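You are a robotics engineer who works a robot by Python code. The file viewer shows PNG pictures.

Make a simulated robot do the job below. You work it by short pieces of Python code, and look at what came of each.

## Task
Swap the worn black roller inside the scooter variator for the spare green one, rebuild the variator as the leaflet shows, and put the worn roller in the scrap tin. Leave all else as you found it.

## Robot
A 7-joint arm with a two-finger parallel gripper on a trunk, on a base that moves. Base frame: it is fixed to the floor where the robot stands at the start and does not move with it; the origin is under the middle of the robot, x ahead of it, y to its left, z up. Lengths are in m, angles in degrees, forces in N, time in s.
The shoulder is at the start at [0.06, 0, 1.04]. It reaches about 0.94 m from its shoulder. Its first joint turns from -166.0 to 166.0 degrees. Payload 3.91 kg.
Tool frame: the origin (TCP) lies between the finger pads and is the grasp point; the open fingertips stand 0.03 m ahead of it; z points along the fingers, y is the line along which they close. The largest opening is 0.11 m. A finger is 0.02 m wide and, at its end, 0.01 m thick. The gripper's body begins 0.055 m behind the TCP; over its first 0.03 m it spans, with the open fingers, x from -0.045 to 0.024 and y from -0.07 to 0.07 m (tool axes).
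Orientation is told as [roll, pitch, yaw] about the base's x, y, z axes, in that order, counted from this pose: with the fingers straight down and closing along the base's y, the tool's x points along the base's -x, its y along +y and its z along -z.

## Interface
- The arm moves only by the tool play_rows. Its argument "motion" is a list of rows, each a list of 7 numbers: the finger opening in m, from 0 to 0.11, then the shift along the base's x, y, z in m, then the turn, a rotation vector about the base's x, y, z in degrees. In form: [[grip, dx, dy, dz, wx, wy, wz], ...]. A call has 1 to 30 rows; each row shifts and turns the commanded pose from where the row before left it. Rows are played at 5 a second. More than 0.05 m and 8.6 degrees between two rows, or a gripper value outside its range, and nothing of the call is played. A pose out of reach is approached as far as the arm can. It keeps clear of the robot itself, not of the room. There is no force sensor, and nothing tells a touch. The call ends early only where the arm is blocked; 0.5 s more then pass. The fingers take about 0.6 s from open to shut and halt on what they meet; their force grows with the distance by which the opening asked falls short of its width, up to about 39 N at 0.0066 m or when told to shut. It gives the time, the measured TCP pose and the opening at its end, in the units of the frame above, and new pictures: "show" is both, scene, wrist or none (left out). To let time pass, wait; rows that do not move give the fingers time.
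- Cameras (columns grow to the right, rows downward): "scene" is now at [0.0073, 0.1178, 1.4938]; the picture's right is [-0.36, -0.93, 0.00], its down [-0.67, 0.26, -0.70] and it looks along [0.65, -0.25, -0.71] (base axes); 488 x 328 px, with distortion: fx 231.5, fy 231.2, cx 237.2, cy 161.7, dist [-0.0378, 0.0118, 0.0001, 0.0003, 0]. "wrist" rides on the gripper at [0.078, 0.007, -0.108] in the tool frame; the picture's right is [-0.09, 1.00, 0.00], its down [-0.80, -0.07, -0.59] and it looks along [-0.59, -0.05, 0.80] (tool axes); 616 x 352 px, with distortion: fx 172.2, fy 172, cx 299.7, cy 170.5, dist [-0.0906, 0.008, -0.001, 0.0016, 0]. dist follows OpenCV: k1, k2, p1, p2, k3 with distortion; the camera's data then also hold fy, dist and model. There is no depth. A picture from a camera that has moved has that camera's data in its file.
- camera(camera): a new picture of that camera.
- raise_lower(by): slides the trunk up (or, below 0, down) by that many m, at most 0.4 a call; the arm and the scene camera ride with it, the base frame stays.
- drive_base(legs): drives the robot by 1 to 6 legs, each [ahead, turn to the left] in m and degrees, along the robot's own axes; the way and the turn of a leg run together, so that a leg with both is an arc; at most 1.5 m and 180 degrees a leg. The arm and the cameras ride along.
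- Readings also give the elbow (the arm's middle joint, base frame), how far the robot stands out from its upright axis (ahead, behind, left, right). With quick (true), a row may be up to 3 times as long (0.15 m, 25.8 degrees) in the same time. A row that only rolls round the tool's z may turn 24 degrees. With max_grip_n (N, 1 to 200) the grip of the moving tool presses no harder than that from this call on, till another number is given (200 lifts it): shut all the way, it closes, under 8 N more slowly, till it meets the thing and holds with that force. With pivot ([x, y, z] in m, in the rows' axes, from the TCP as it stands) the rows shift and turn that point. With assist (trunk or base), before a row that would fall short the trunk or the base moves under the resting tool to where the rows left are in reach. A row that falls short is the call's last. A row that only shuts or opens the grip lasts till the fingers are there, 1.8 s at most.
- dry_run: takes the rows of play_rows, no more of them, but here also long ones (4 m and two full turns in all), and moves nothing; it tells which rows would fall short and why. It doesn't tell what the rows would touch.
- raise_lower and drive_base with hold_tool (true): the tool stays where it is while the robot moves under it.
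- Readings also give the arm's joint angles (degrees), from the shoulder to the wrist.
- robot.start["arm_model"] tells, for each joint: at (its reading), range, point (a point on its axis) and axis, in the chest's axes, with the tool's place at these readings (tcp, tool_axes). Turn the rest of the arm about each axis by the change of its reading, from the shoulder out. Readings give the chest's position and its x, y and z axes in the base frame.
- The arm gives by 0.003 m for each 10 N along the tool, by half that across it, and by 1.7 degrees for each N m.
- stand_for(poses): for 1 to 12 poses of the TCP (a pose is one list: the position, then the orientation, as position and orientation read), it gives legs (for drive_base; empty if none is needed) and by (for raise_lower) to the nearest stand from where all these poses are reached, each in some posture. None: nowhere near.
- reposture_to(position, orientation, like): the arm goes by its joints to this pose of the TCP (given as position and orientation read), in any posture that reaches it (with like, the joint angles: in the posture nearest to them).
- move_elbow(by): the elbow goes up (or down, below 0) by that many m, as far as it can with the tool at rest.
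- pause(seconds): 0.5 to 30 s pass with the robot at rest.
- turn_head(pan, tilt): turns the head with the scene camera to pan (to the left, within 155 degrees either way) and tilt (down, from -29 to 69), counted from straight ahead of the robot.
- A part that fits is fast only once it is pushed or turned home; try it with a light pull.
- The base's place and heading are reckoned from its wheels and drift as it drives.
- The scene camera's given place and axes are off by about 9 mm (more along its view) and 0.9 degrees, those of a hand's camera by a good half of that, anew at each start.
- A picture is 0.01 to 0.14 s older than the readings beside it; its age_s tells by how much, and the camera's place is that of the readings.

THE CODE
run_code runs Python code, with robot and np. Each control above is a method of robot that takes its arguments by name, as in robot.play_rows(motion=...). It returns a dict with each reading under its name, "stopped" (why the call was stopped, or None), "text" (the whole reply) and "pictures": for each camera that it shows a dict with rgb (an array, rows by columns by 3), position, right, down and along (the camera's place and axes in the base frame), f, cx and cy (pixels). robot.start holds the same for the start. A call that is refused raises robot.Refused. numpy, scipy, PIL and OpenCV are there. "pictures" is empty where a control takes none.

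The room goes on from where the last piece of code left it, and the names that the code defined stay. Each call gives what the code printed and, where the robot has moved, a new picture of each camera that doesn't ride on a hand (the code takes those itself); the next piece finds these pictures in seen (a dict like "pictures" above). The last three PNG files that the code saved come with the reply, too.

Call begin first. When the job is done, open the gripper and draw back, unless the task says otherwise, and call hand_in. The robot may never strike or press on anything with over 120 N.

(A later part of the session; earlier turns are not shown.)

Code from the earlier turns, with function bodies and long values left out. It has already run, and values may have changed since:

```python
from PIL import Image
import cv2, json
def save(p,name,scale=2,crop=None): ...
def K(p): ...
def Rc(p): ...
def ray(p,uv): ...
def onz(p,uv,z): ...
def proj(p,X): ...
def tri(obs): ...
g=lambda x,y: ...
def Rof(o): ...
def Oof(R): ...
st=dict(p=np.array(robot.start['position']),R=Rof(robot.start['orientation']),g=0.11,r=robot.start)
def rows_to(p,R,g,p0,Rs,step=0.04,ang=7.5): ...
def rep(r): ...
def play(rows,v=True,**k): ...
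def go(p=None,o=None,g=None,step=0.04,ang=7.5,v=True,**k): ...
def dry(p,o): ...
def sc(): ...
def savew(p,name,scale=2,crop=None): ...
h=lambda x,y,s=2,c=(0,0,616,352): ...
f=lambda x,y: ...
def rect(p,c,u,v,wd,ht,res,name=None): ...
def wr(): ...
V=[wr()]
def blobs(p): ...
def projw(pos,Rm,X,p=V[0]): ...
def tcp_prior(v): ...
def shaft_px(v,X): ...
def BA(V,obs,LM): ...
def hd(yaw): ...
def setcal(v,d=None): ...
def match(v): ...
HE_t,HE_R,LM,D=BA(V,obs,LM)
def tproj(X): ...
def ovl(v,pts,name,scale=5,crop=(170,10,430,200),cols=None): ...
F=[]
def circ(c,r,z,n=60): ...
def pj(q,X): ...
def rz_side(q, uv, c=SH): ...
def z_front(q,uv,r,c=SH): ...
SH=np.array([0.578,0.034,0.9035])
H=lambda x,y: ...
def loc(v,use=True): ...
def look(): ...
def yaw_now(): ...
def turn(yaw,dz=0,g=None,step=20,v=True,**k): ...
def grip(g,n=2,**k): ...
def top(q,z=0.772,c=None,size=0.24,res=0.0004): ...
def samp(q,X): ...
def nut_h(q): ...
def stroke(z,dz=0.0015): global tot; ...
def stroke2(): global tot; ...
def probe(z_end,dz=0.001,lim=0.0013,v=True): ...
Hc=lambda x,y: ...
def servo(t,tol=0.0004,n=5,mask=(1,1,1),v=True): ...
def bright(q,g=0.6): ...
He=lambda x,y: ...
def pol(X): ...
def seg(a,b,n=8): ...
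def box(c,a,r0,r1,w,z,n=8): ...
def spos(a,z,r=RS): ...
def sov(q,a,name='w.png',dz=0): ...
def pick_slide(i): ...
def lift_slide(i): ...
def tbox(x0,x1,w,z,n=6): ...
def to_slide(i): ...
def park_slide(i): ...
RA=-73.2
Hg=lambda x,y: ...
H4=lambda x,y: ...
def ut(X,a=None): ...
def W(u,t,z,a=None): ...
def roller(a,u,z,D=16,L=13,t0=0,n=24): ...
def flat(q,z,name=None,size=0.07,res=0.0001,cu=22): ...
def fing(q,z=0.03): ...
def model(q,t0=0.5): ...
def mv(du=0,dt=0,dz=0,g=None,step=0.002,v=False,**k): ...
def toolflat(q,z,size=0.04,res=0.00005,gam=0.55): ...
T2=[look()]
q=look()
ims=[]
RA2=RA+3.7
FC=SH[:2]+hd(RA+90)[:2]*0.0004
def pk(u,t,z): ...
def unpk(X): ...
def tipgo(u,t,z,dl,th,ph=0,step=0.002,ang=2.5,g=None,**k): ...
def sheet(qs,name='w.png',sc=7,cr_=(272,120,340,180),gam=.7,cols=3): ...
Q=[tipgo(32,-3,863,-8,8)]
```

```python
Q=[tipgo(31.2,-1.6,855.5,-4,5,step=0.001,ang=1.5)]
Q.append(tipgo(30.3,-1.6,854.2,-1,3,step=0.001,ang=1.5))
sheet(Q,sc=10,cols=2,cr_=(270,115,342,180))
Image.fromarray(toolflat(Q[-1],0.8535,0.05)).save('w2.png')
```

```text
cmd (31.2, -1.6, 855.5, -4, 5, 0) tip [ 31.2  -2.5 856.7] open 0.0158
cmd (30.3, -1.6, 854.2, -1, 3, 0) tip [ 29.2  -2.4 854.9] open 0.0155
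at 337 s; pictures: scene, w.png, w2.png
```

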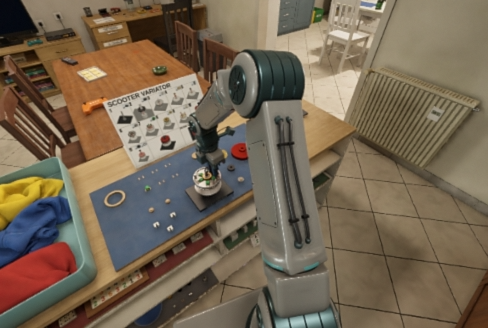

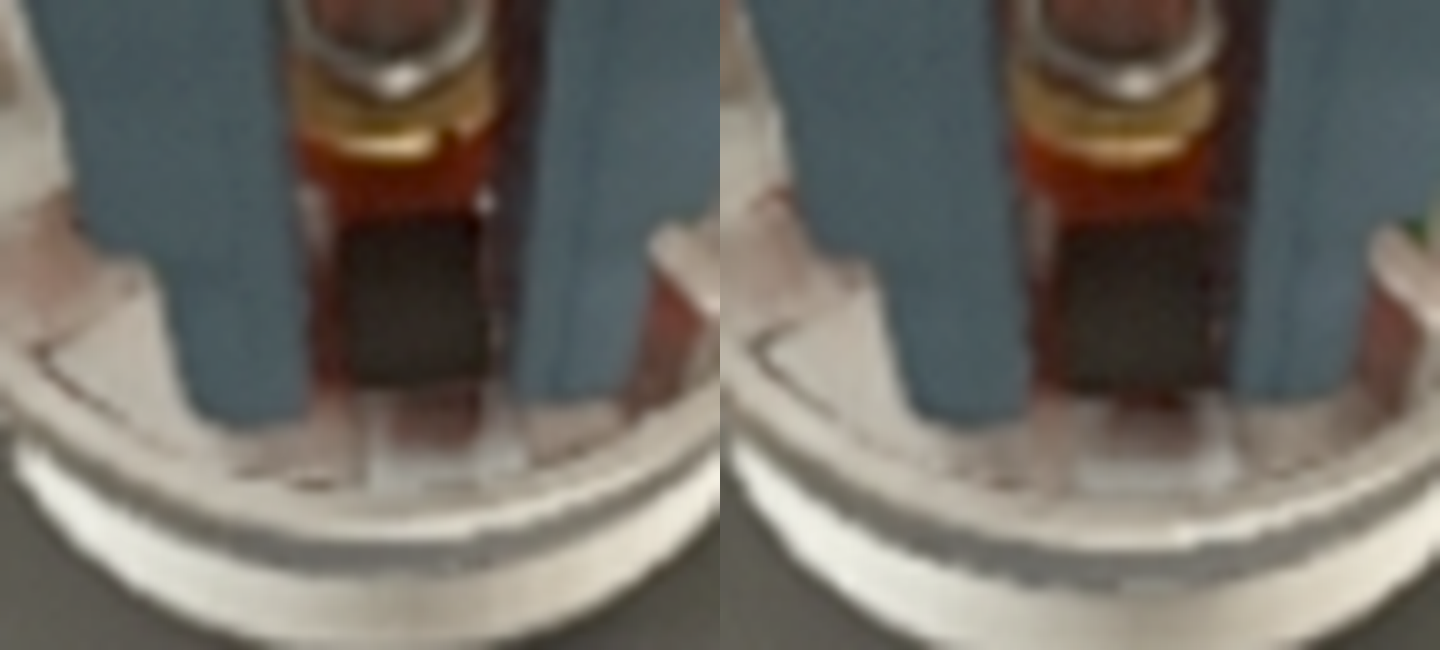

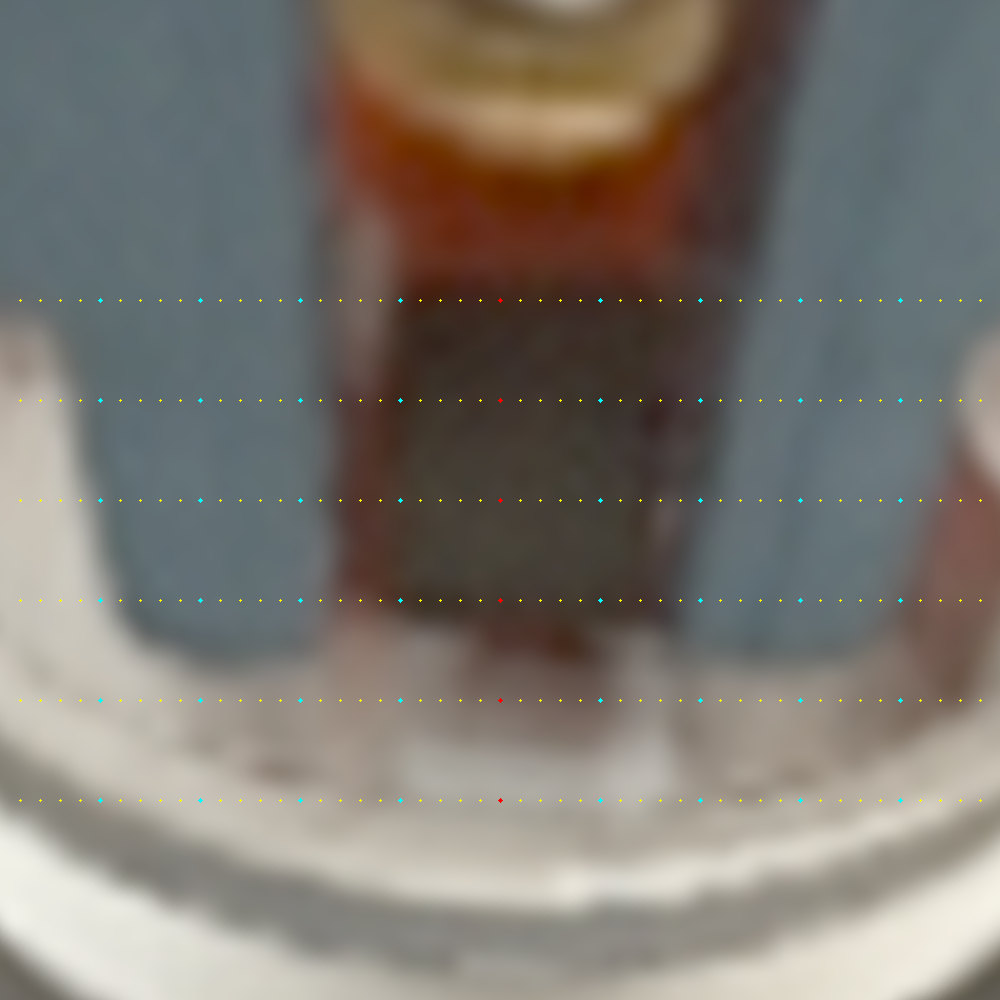

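```python
grip(0.0,3,max_grip_n=7); Q=[look()]; BK_GRIP=Q[0]; print(unpk(Q[0]['T']+Q[0]['TR'][:,2]*.03))
for k in range(2):
    go(st['p']+[0,0,0.003],step=0.001); Q.append(look())
sheet(Q,sc=6,cols=3,cr_=(268,105,346,180))
```

```text
t 338.3 pos [0.5864, 0.0076, 0.8861] ori [0.3, 3.1, 109.3] open 0.0123 stopped None
[ 29.3  -2.3 855.1]
t 339.3 pos [0.5856, 0.0064, 0.8867] ori [0.1, 3.0, 109.2] open 0.0123 stopped None
t 340.1 pos [0.5846, 0.0059, 0.8916] ori [0.1, 3.0, 109.2] open 0.0123 stopped None
at 340 s; pictures: scene, w.png
```

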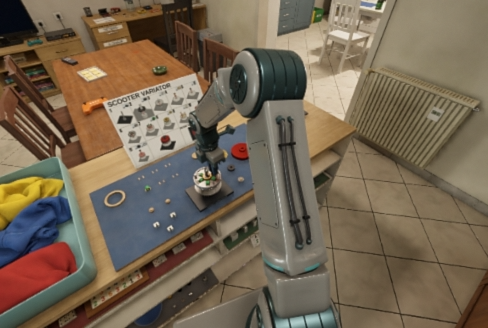

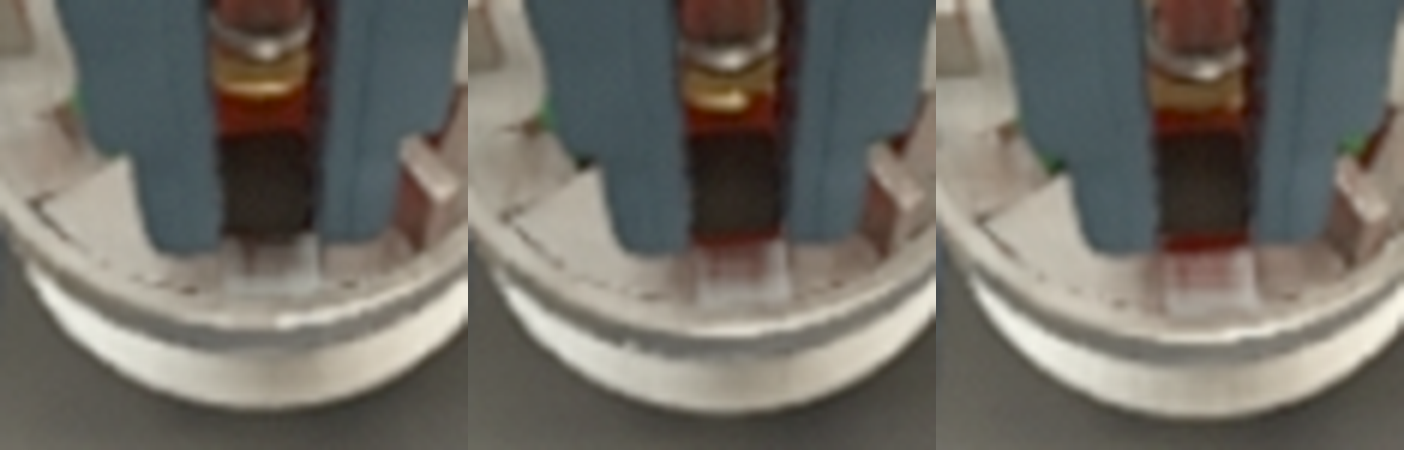

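```python
go(st['p']+[0,0,0.014],step=0.002); grip(0.0,1,max_grip_n=12); q0=look()
go(st['p']+[0,0,0.045],step=0.008,v=False); go(None,[0,0,st['yaw']],v=False); q1=look()
sheet([q0,q1],sc=7,cols=2,cr_=(255,90,355,180))
q14=setcal(V[14],D[14]); print([onz(q14,h(*u),0.78) for u in ((910,425),(970,418),(1030,510),(965,527))])
TIN=np.mean([onz(q14,h(*u),0.78) for u in ((910,425),(970,418),(1030,510),(965,527))],0); print(TIN)
turn(16.8,step=12,v=False); go([TIN[0],TIN[1],0.95],step=0.03,v=False); go([TIN[0],TIN[1],0.87],step=0.02); q=look()
savew(q,'w2.png',4,(150,10,460,200)); TQ=q
```

```text
t 341.9 pos [0.5855, 0.0071, 0.9049] ori [0.2, 3.0, 109.2] open 0.0123 stopped None
t 342.3 pos [0.5856, 0.0072, 0.905] ori [0.1, 3.0, 109.3] open 0.0123 stopped None
[array([ 0.6944, -0.2294,  0.78  ]), array([ 0.7135, -0.3041,  0.78  ]), array([ 0.6202, -0.334 ,  0.78  ]), array([ 0.5983, -0.2564,  0.78  ])]
[ 0.6566 -0.281   0.78  ]
t 350.5 pos [0.6564, -0.283, 0.8679] ori [0.2, 0.0, 16.6] open 0.0123 stopped None
at 350 s; pictures: scene, w.png, w2.png
```

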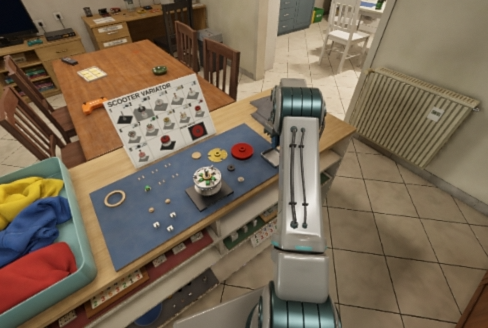

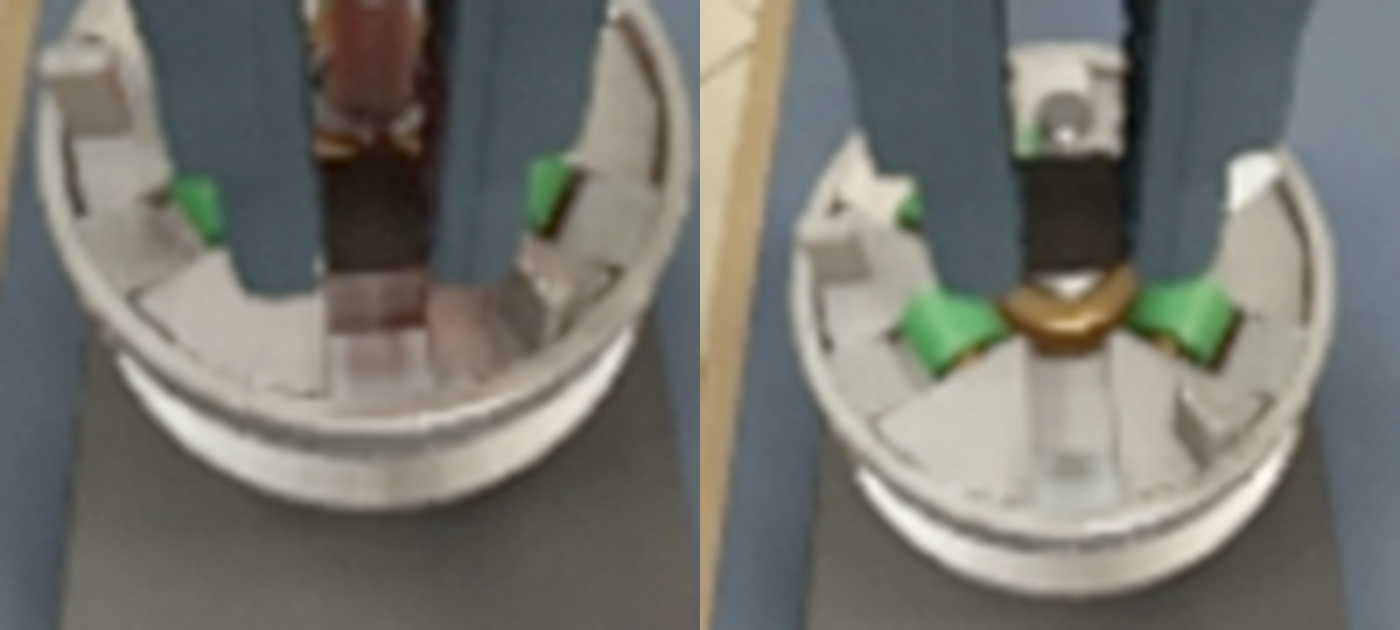

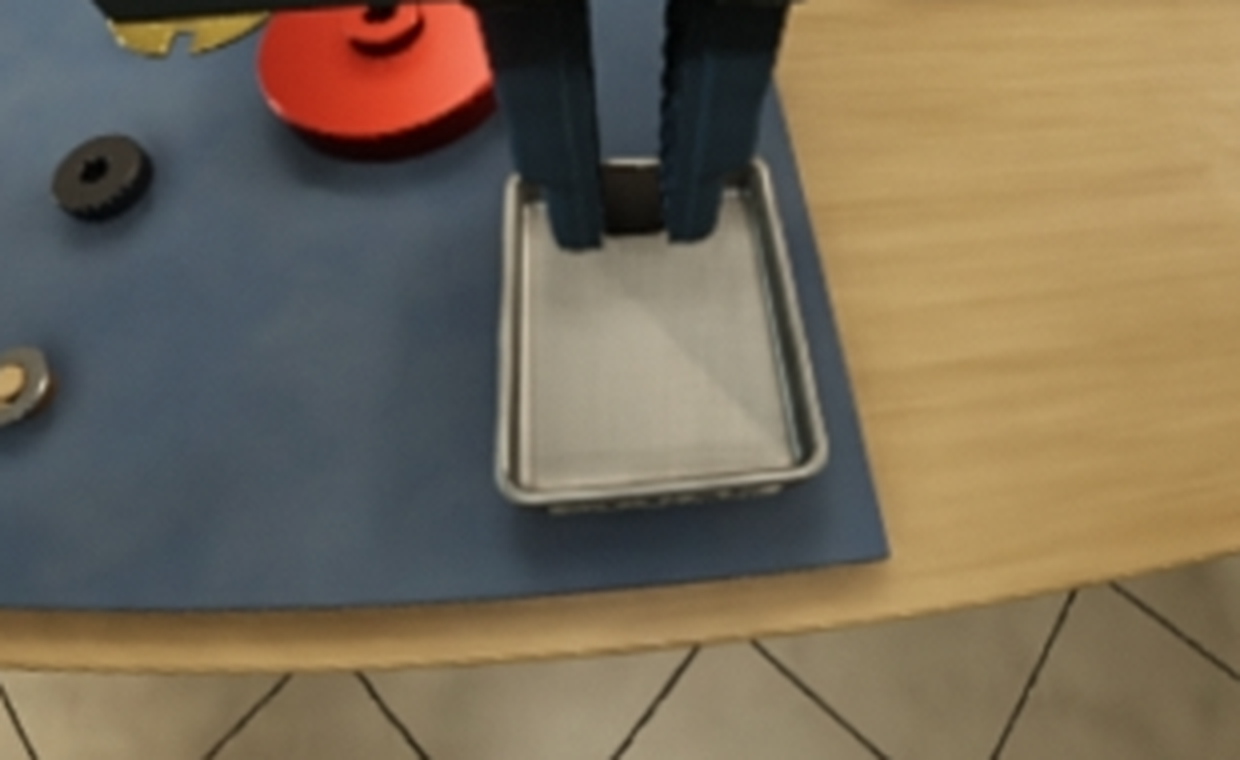

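```python
ct=(150,10,460,200)
cs=[tri([(q14,h(*a)),(TQ,h(*b,4,ct))]) for a,b in (((910,425),(508,175)),((970,418),(765,158)),((1030,510),(826,462)),((965,527),(500,497)))]; print(cs)
TIN=np.mean([c[0] for c in cs],0); print(TIN)
go([TIN[0],TIN[1],0.83],step=0.015,v=False); go([TIN[0],TIN[1],0.809],step=0.006,v=False); q=probe(0.800,lim=0.0014)
grip(0.025,3); go(st['p']+[0,0,0.06],step=0.015,v=False)
go(np.array([TIN[0],TIN[1],0.85])-0.04*hd(16.8),[0,-30,16.8],g=0.08,step=0.02); q=look(); savew(q,'w.png',6,(200,20,420,190))
go([TIN[0],TIN[1],0.96],[0,0,16.8],step=0.03,v=False)
```

```text
[(array([ 0.6947, -0.2313,  0.7773]), [0.0011, 0.0011]), (array([ 0.7214, -0.3152,  0.7704]), [0.0009, 0.0009]), (array([ 0.6243, -0.3414,  0.7739]), [0.0017, 0.0017]), (array([ 0.5998, -0.2593,  0.7769]), [0.0005, 0.0005])]
[ 0.6601 -0.2868  0.7746]
[(np.float64(0.809), np.float64(0.8097)), (np.float64(0.808), np.float64(0.8087)), (np.float64(0.807), np.float64(0.8079)), (np.float64(0.806), np.float64(0.8072)), (np.float64(0.805), np.float64(0.8058)), (np.float64(0.804), np.float64(0.8052)), (np.float64(0.803), np.float64(0.805)), (np.float64(0.802), np.float64(0.8047))]
t 356.6 pos [0.6599, -0.2873, 0.8014] ori [0.2, -0.1, 16.6] open 0.0252 stopped None
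t 359.1 pos [0.6222, -0.3, 0.8511] ori [-0.1, -30.1, 16.8] open 0.0799 stopped None
at 360 s; pictures: scene, w.png
```

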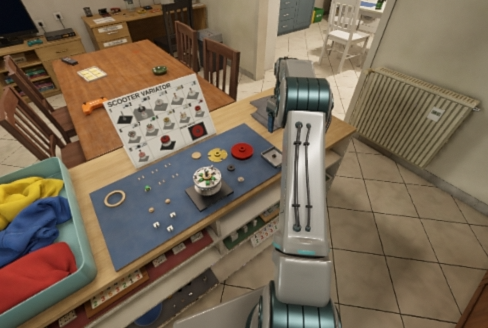

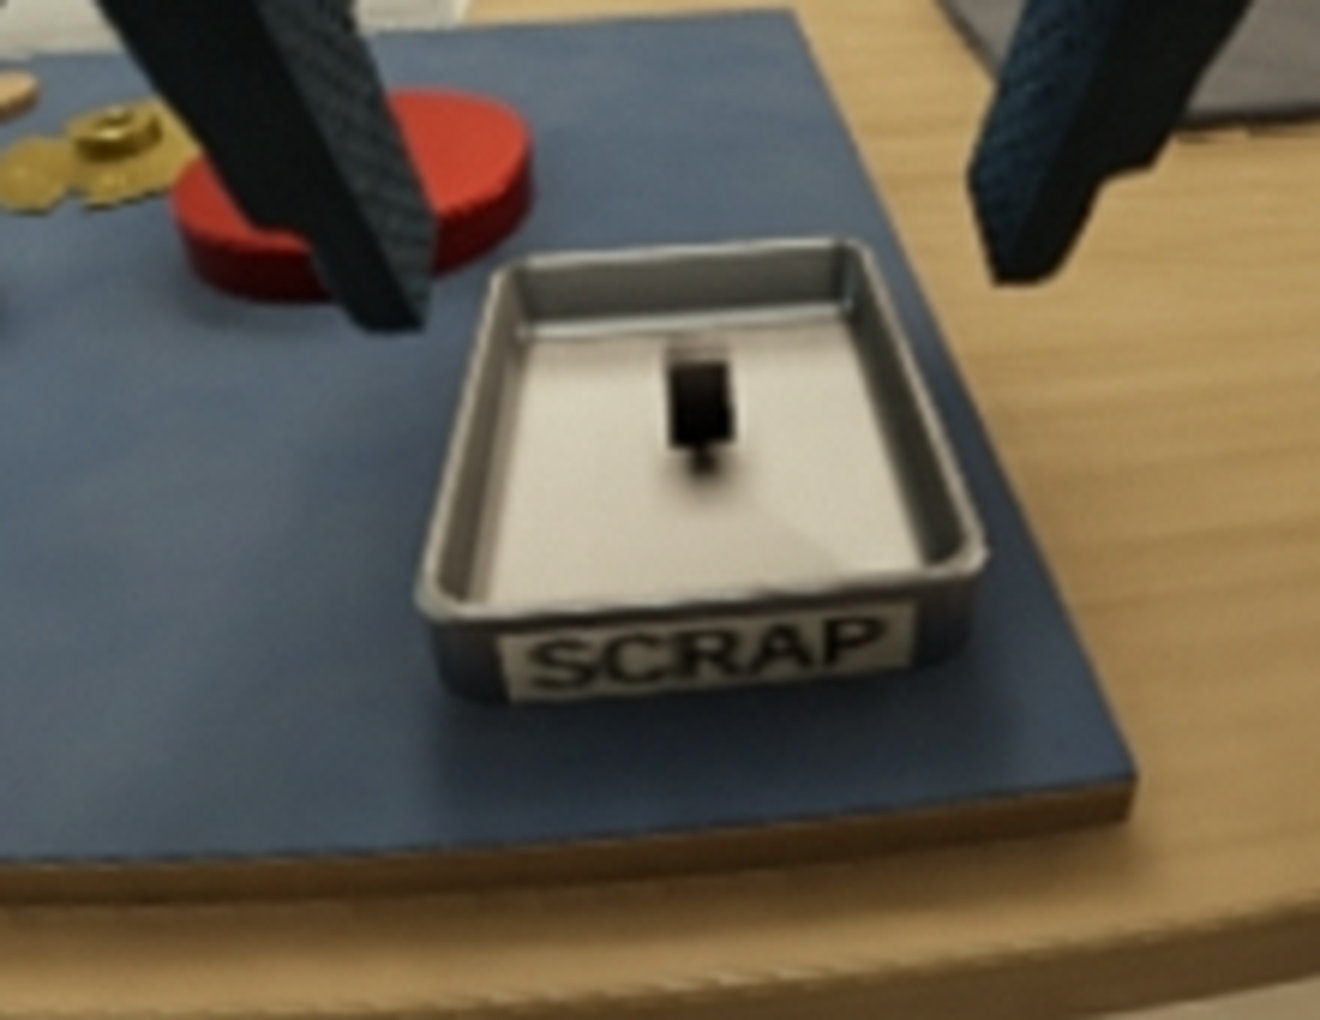

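```python
st['yaw']=16.8
go([SH[0],SH[1],0.96],v=False,g=0.11); turn(106.8,v=False); go(spos(RA,0.94,-0.03),v=False); G5=look()
im=flat(G5,853.5,size=0.11,cu=0).copy(); Image.fromarray(im).save('w.png')
GR=LM['b1']*0.5+LM['b2']*0.5; GR=GR+(GR-(LM['a1']+LM['a2'])/2); print(GR)
go([0.60,0.10,0.96],v=False); go([GR[0],GR[1],0.96],g=0.04,v=False); go([GR[0],GR[1],0.83],v=False); q=servo([GR[0],GR[1],0.82],n=2); GQ=q; print(q.get('n'))
def cyl(c,ax,D=0.016,L=0.013,n=24):
    ax=np.array(ax); b=np.cross(ax,[0,0,1.]); return np.array([c+ax*s*L/2+(b*np.cos(a)+np.array([0,0,1.])*np.sin(a))*D/2 for s in(-1,1) for a in np.linspace(0,2*np.pi,n,endpoint=False)])
GR[2]=0.7694
ovl(q,[pj(q,cyl(GR,hd(16)))],'w2.png',14,(265,105,350,170));
```

```text
[0.6781 0.2605 0.7642]
servo 1 [0.6769 0.2599 0.8204] err [ 1.2145  0.654  -0.3829] cmd [0.6777 0.2624 0.8197]
8
at 371 s; pictures: scene, w.png, w2.png
```

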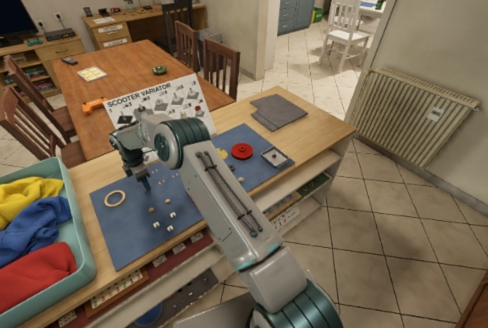

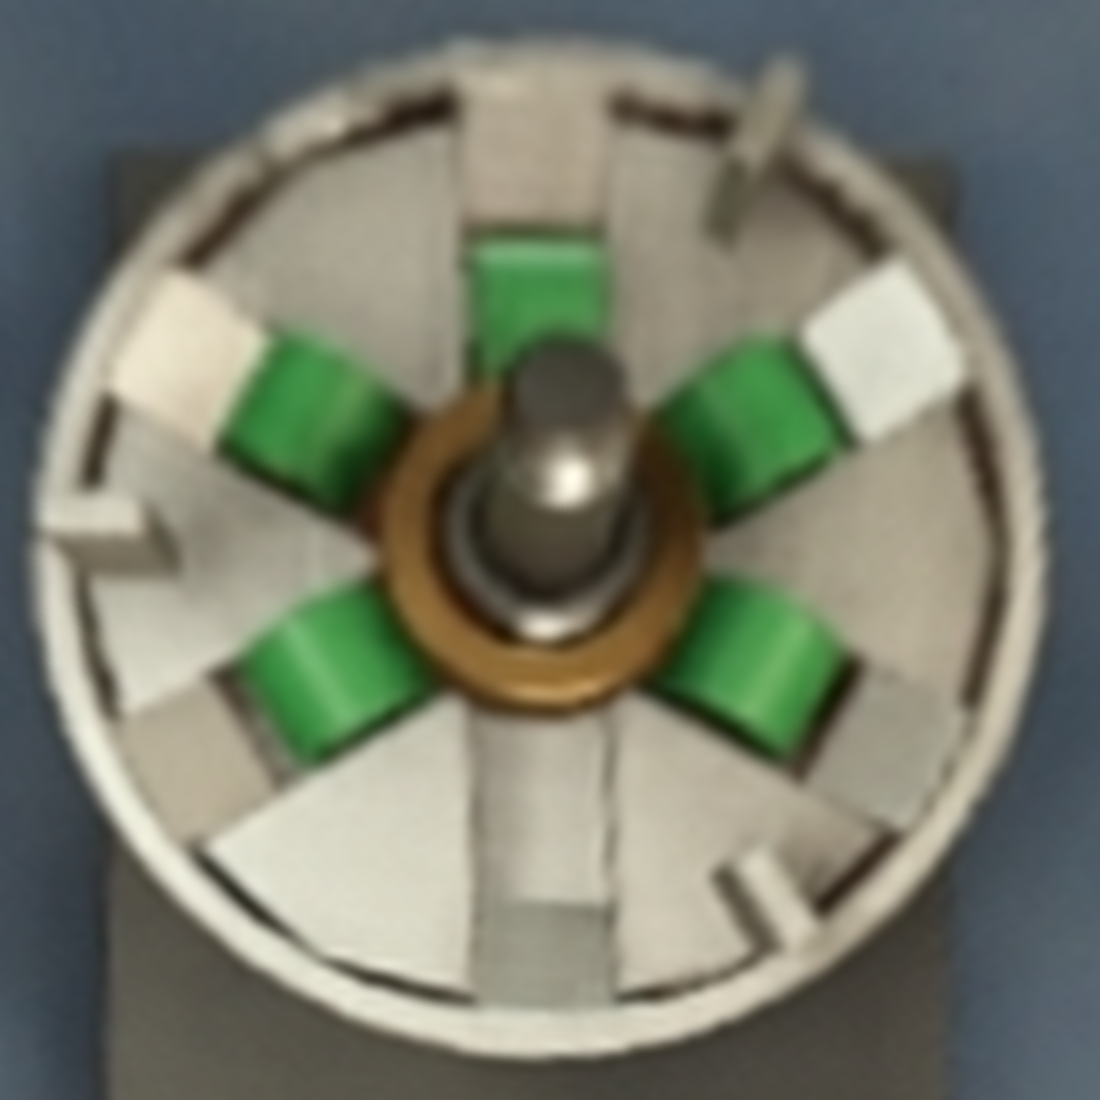

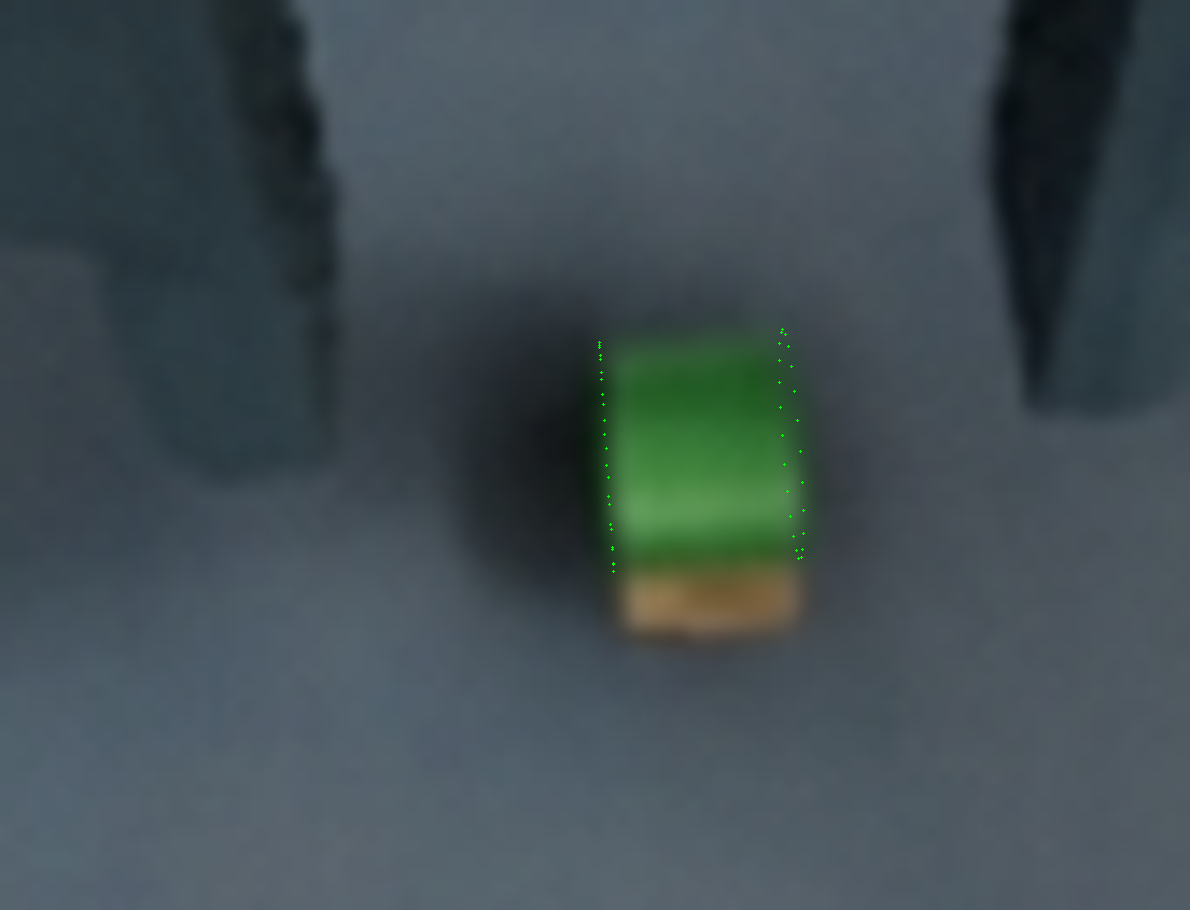

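```python
GR=GR+hd(16)*0.0004+hd(-74)*0.0003
turn(106,g=0.026,v=False)
t=GR+hd(-74)*0.0042; t[2]=0.8024
go(t+[0,0,0.004],step=0.006,v=False); qa=servo(t,n=4,tol=0.0004)
grip(0.0,3,max_grip_n=7); qb=look(); GRIP_G=qb
GR_tool=(GR-qb['T'])@qb['TR']; print(GR_tool)
go(st['p']+[0,0,0.015],step=0.003); grip(0.0,1,max_grip_n=12); qc=look()
ims=[ovl(bright(x,.8),[pj(x,cyl(GR,hd(16)))] if x is qa else [],None,9,(280,110,330,170)) for x in (qa,qb,qc)]
Image.fromarray(np.hstack(ims)).save('w.png')
```

```text
servo 3 [0.6799 0.257  0.8025] err [-0.1999 -0.6657 -0.1307] cmd [0.68   0.2574 0.8012]
t 376.6 pos [0.681, 0.2592, 0.8031] ori [0.1, -0.1, 105.7] open 0.0127 stopped None
[-0.0034  0.0006  0.0331]
t 378.0 pos [0.68, 0.257, 0.8166] ori [0.1, -0.2, 105.7] open 0.0127 stopped None
t 378.5 pos [0.6799, 0.2573, 0.8162] ori [0.1, -0.1, 105.7] open 0.0125 stopped None
at 379 s; pictures: scene, w.png
```

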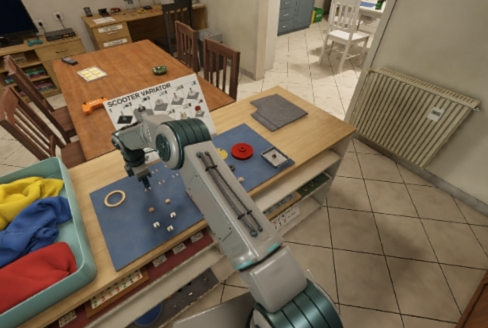

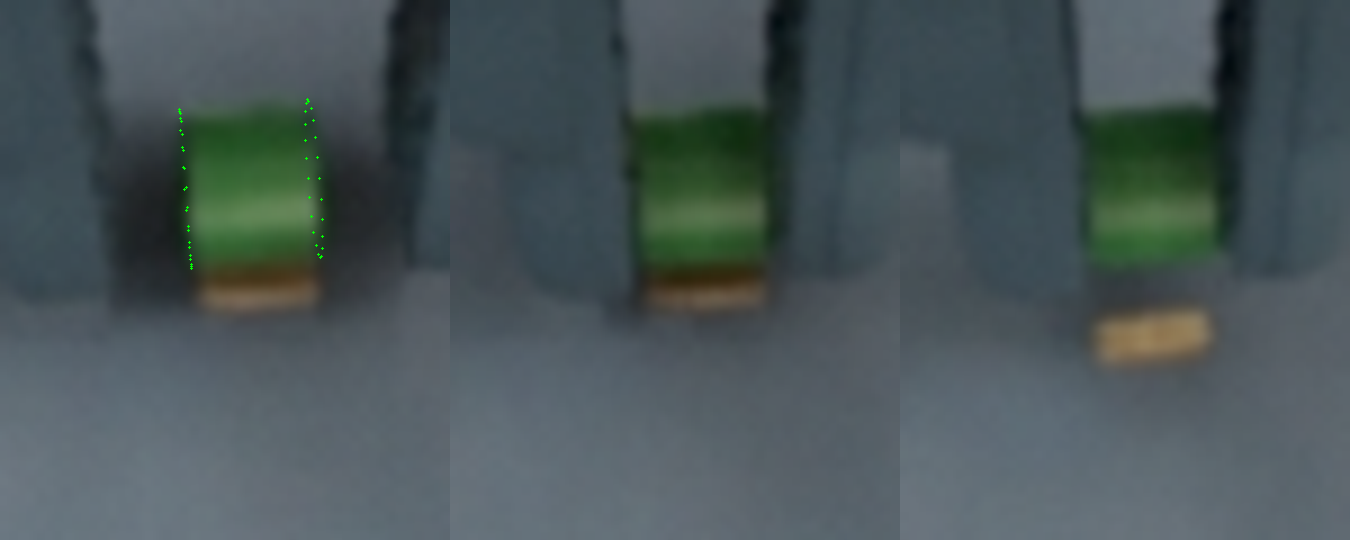

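```python
RA2=RA+0.8; FC=SH[:2]-hd(RA+90)[:2]*0.0003
go([st['p'][0],st['p'][1],0.95],step=0.03,v=False); go(pk(29.5,-2,950),[0,0,RA2+180],step=0.03,v=False); go(pk(29.5,-2,915),step=0.01,v=False)
Q=[tipgo(29.8,-1.8,877,0,0,step=0.004)]
Q.append(tipgo(29.8,-1.8,866.5,0,0))
Image.fromarray(np.hstack([toolflat(x,0.8535,0.056,0.00008) for x in Q])).save('w.png')
sheet(Q,'w2.png',sc=10,cols=2,cr_=(272,115,342,180))
```

```text
cmd (29.8, -1.8, 877, 0, 0, 0) tip [ 30.1  -2.5 878.3] open 0.0124
cmd (29.8, -1.8, 866.5, 0, 0, 0) tip [ 30.   -2.1 869.1] open 0.0124
at 386 s; pictures: scene, w.png, w2.png
```

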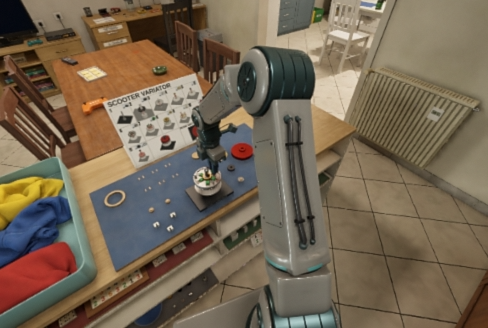

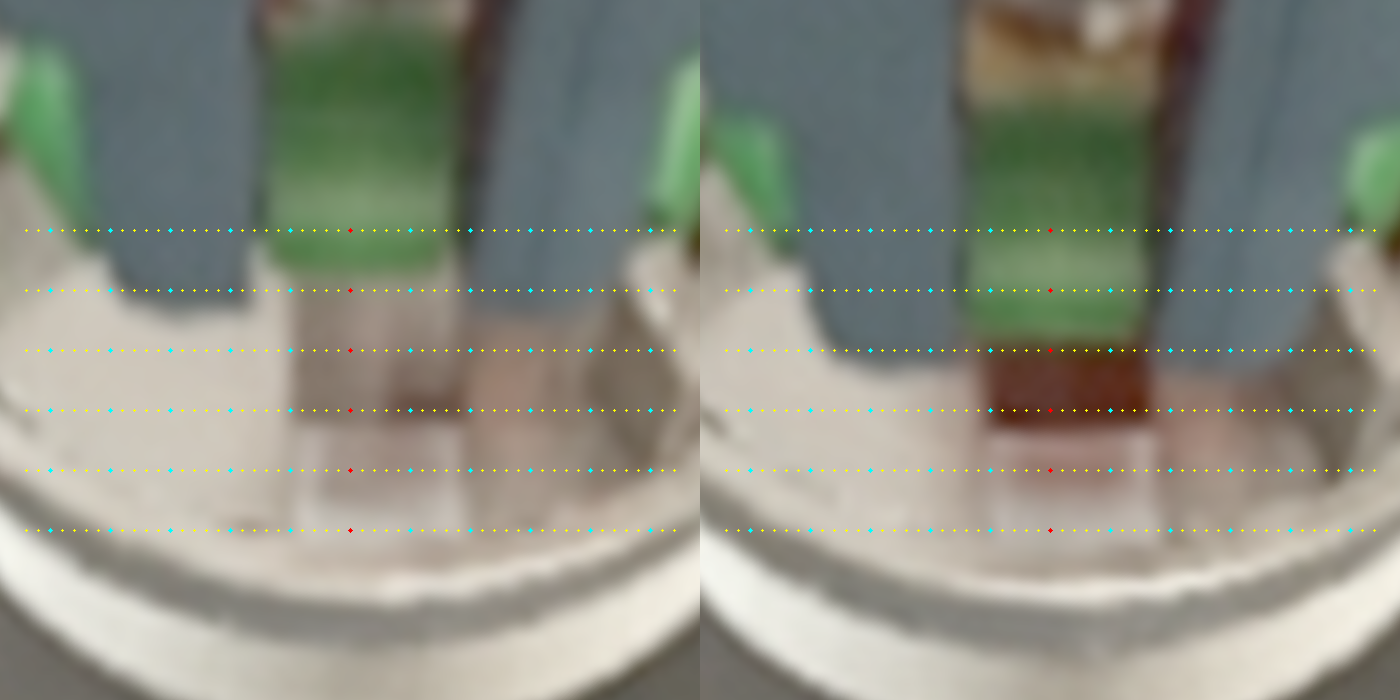

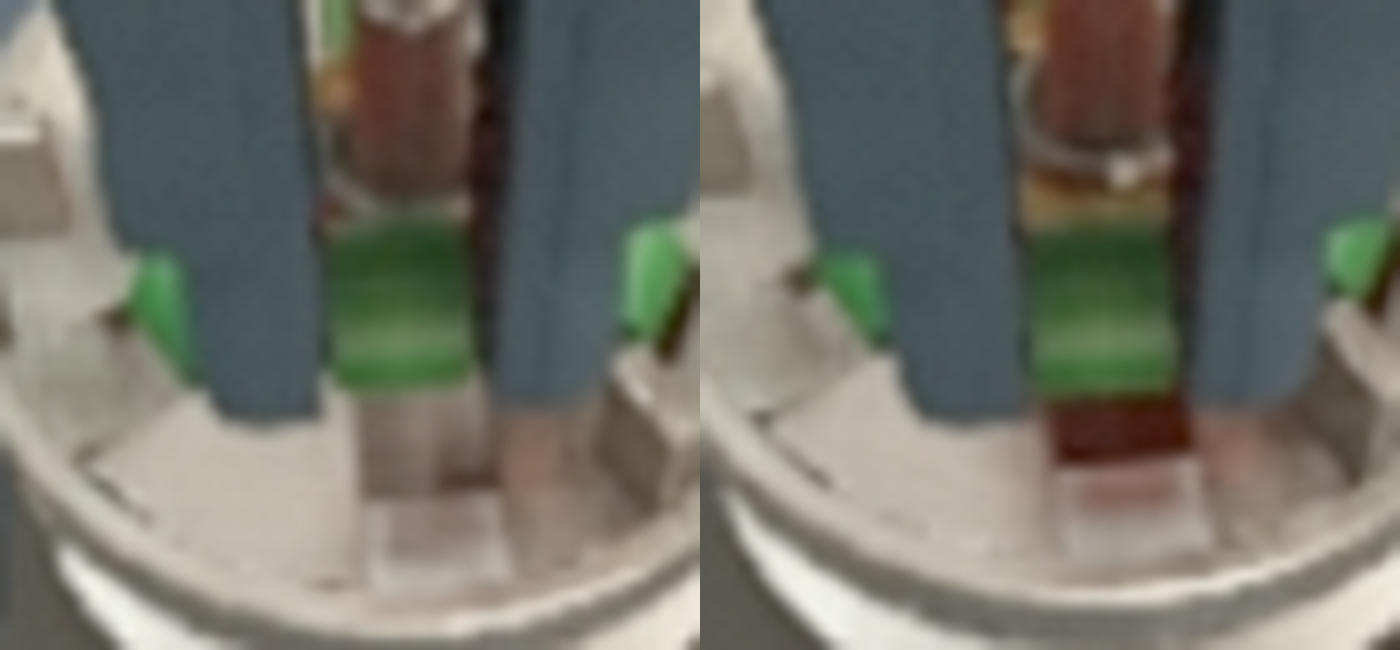

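```python
Q=[tipgo(29.6,-0.1,865,0,0,step=0.001)]
for z in (862.5,860.5,858.5,856.5,855):
    Q.append(tipgo(29.6,-0.1,z,0,0,step=0.001))
    if Q[-1]['tip'][2]*1e3-z>3.0: break
sheet(Q)
```

```text
cmd (29.6, -0.1, 865, 0, 0, 0) tip [ 30.   -0.8 866.1] open 0.0124
cmd (29.6, -0.1, 862.5, 0, 0, 0) tip [ 29.6  -0.9 863.7] open 0.0124
cmd (29.6, -0.1, 860.5, 0, 0, 0) tip [ 29.6  -1.5 863. ] open 0.0124
cmd (29.6, -0.1, 858.5, 0, 0, 0) tip [ 29.8  -1.8 862.2] open 0.0125
at 389 s; pictures: scene, w.png
```

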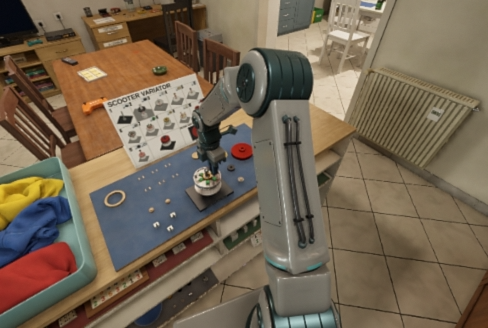

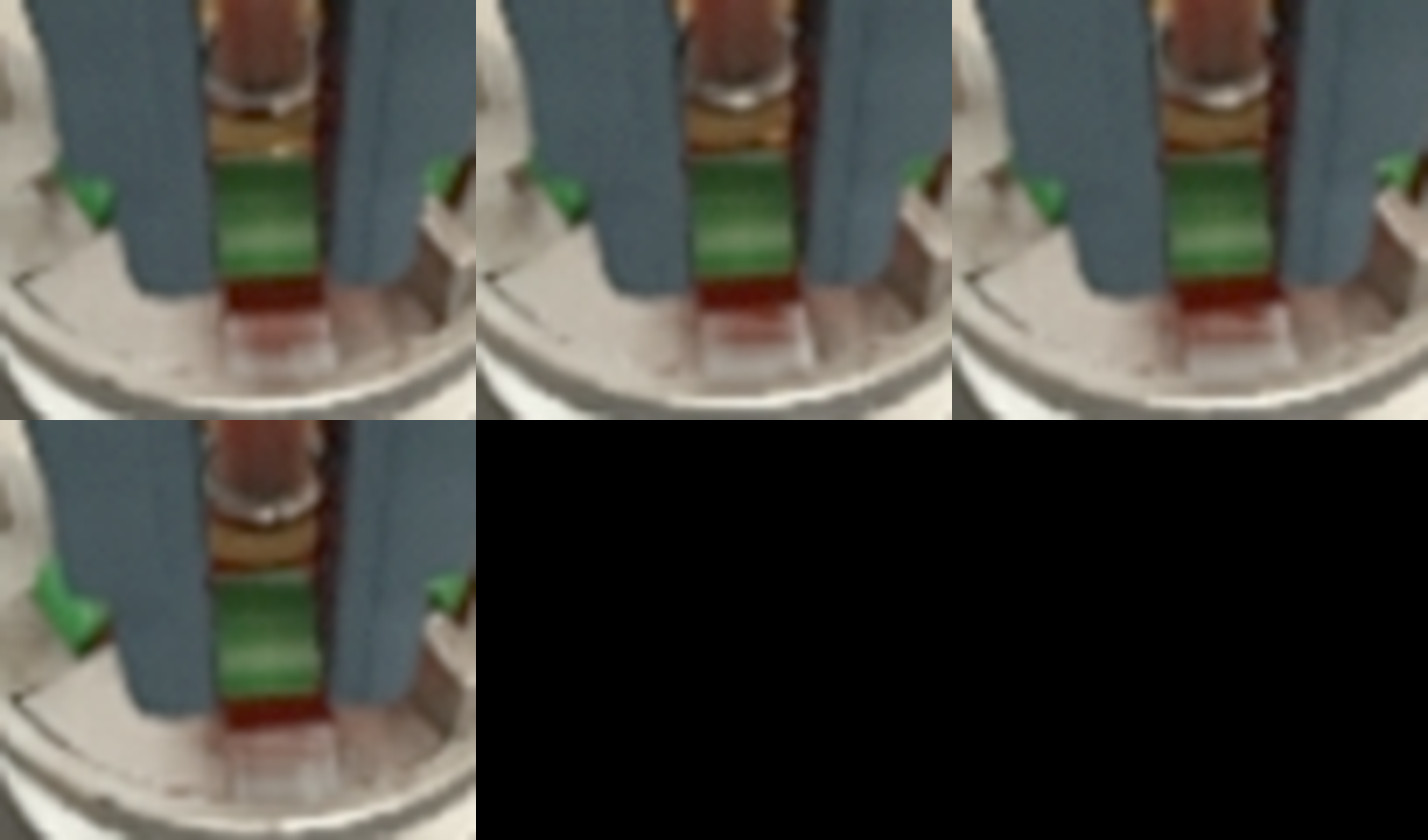

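```python
def toolflat(q,z,size=0.04,res=0.00005,gam=0.55):
    c=q['T']+q['TR'][:,2]*((q['T'][2]-z)/-q['TR'][2,2]); ry=-q['TR'][:,1].copy(); ry[2]=0; ry/=np.linalg.norm(ry); rx=np.cross(ry,[0,0,1.])
    im=rect(bright(q,gam),c,ry,rx,size,size,res).copy(); n=size/2/res; s=0.001/res
    for k in range(-int(size*500)+1,int(size*500)):
        for j in (-10,-5,0,5,10,15):
            cv2.circle(im,(int(round(n+k*s)),int(round(n+j*s))),2 if k%5==0 else 1,(255,0,0) if k==0 else ((0,255,255) if k%5==0 else (255,255,0)),-1)
    return im
q=tipgo(29.6,-0.1,865.5,0,0,step=0.002)
Image.fromarray(np.hstack([toolflat(Q[1],0.8535,0.036),toolflat(q,0.8535,0.036)])).save('w.png')
savew(q,'w2.png',9,(240,90,380,190))
```

```text
cmd (29.6, -0.1, 865.5, 0, 0, 0) tip [ 30.   -1.2 865.9] open 0.0124
at 390 s; pictures: scene, w.png, w2.png
```

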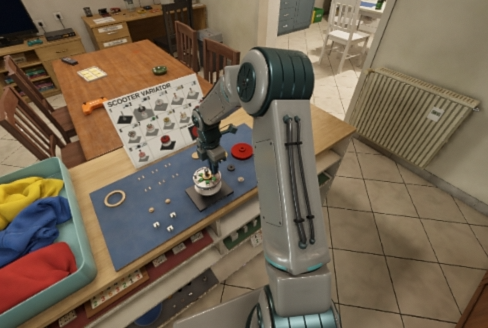

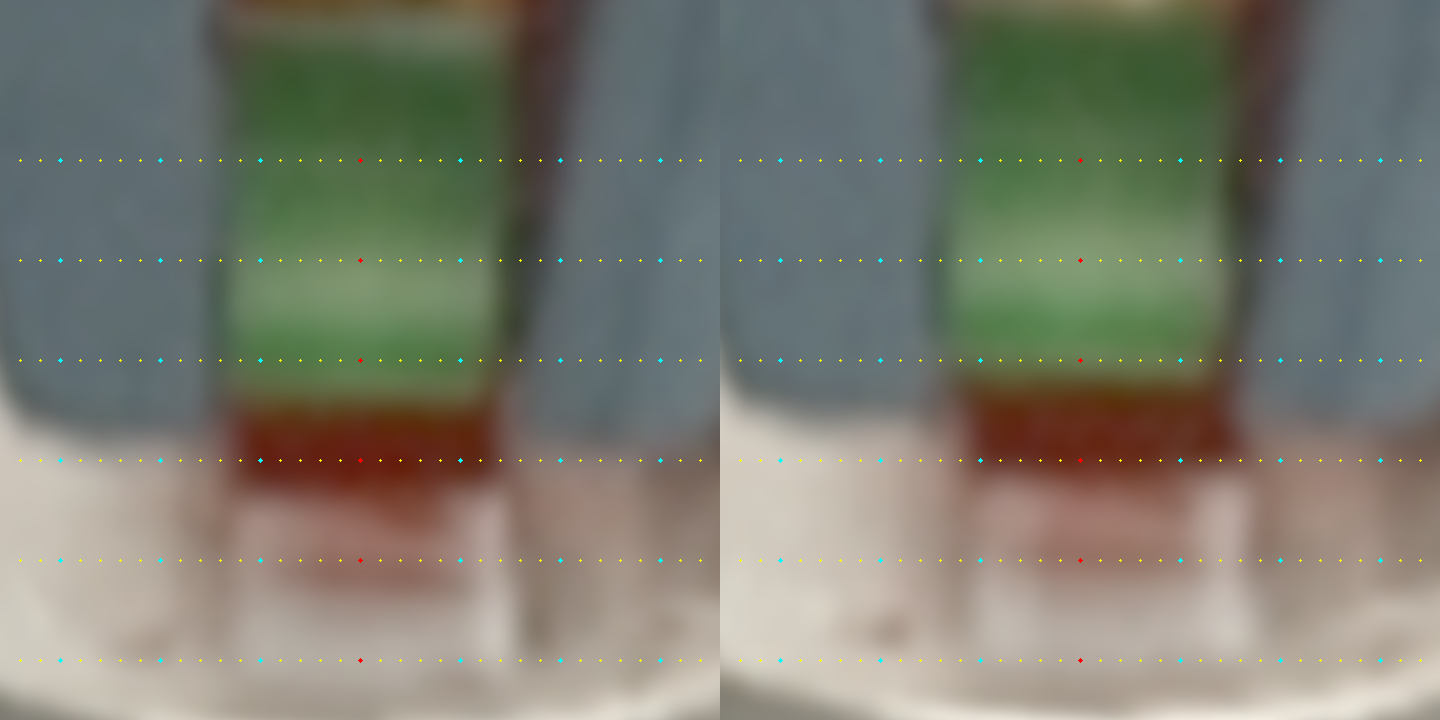

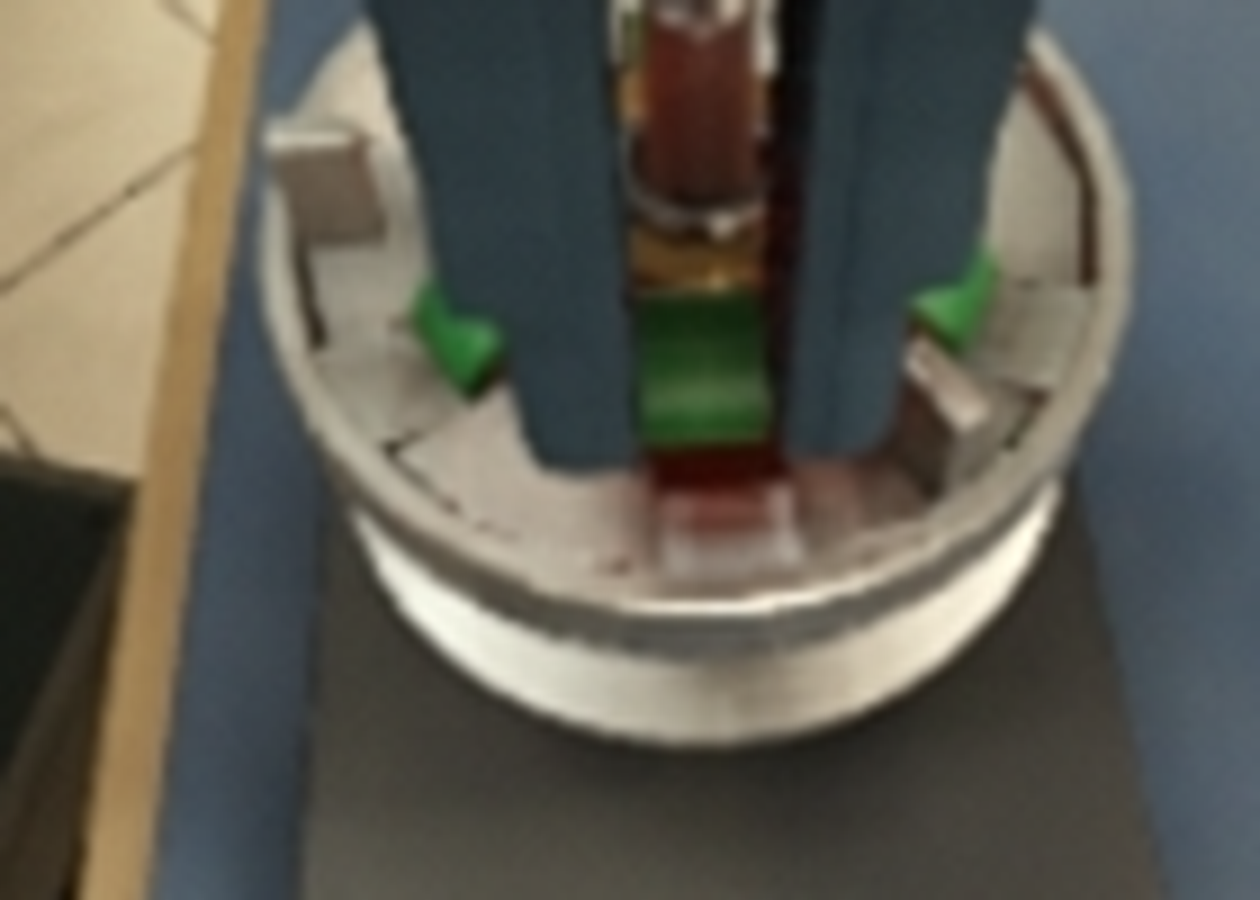

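```python
grip(0.0,2,max_grip_n=28)
Q=[tipgo(29.6,1.3,865,1.0,0,-2.5,step=0.001)]
for z in (863,861.5,860,858.5):
    Q.append(tipgo(29.6,1.3,z,1.0,0,-2.5,step=0.001))
    if Q[-1]['tip'][2]*1e3-z>2.3: break
sheet(Q)
Image.fromarray(np.hstack([toolflat(Q[0],0.8535,0.036),toolflat(Q[-1],0.8535,0.036)])).save('w2.png')
```

```text
t 390.9 pos [0.5858, 0.0063, 0.8966] ori [0.0, 0.1, 107.3] open 0.012 stopped None
cmd (29.6, 1.3, 865, 1.0, 0, -2.5) tip [ 30.7   0.8 866.1] open 0.012
cmd (29.6, 1.3, 863, 1.0, 0, -2.5) tip [ 30.5   0.8 864.7] open 0.012
cmd (29.6, 1.3, 861.5, 1.0, 0, -2.5) tip [ 30.3   0.7 863.3] open 0.012
cmd (29.6, 1.3, 860, 1.0, 0, -2.5) tip [ 29.8   0.7 861.4] open 0.012
cmd (29.6, 1.3, 858.5, 1.0, 0, -2.5) tip [ 29.4   0.7 859.9] open 0.012
at 394 s; pictures: scene, w.png, w2.png
```

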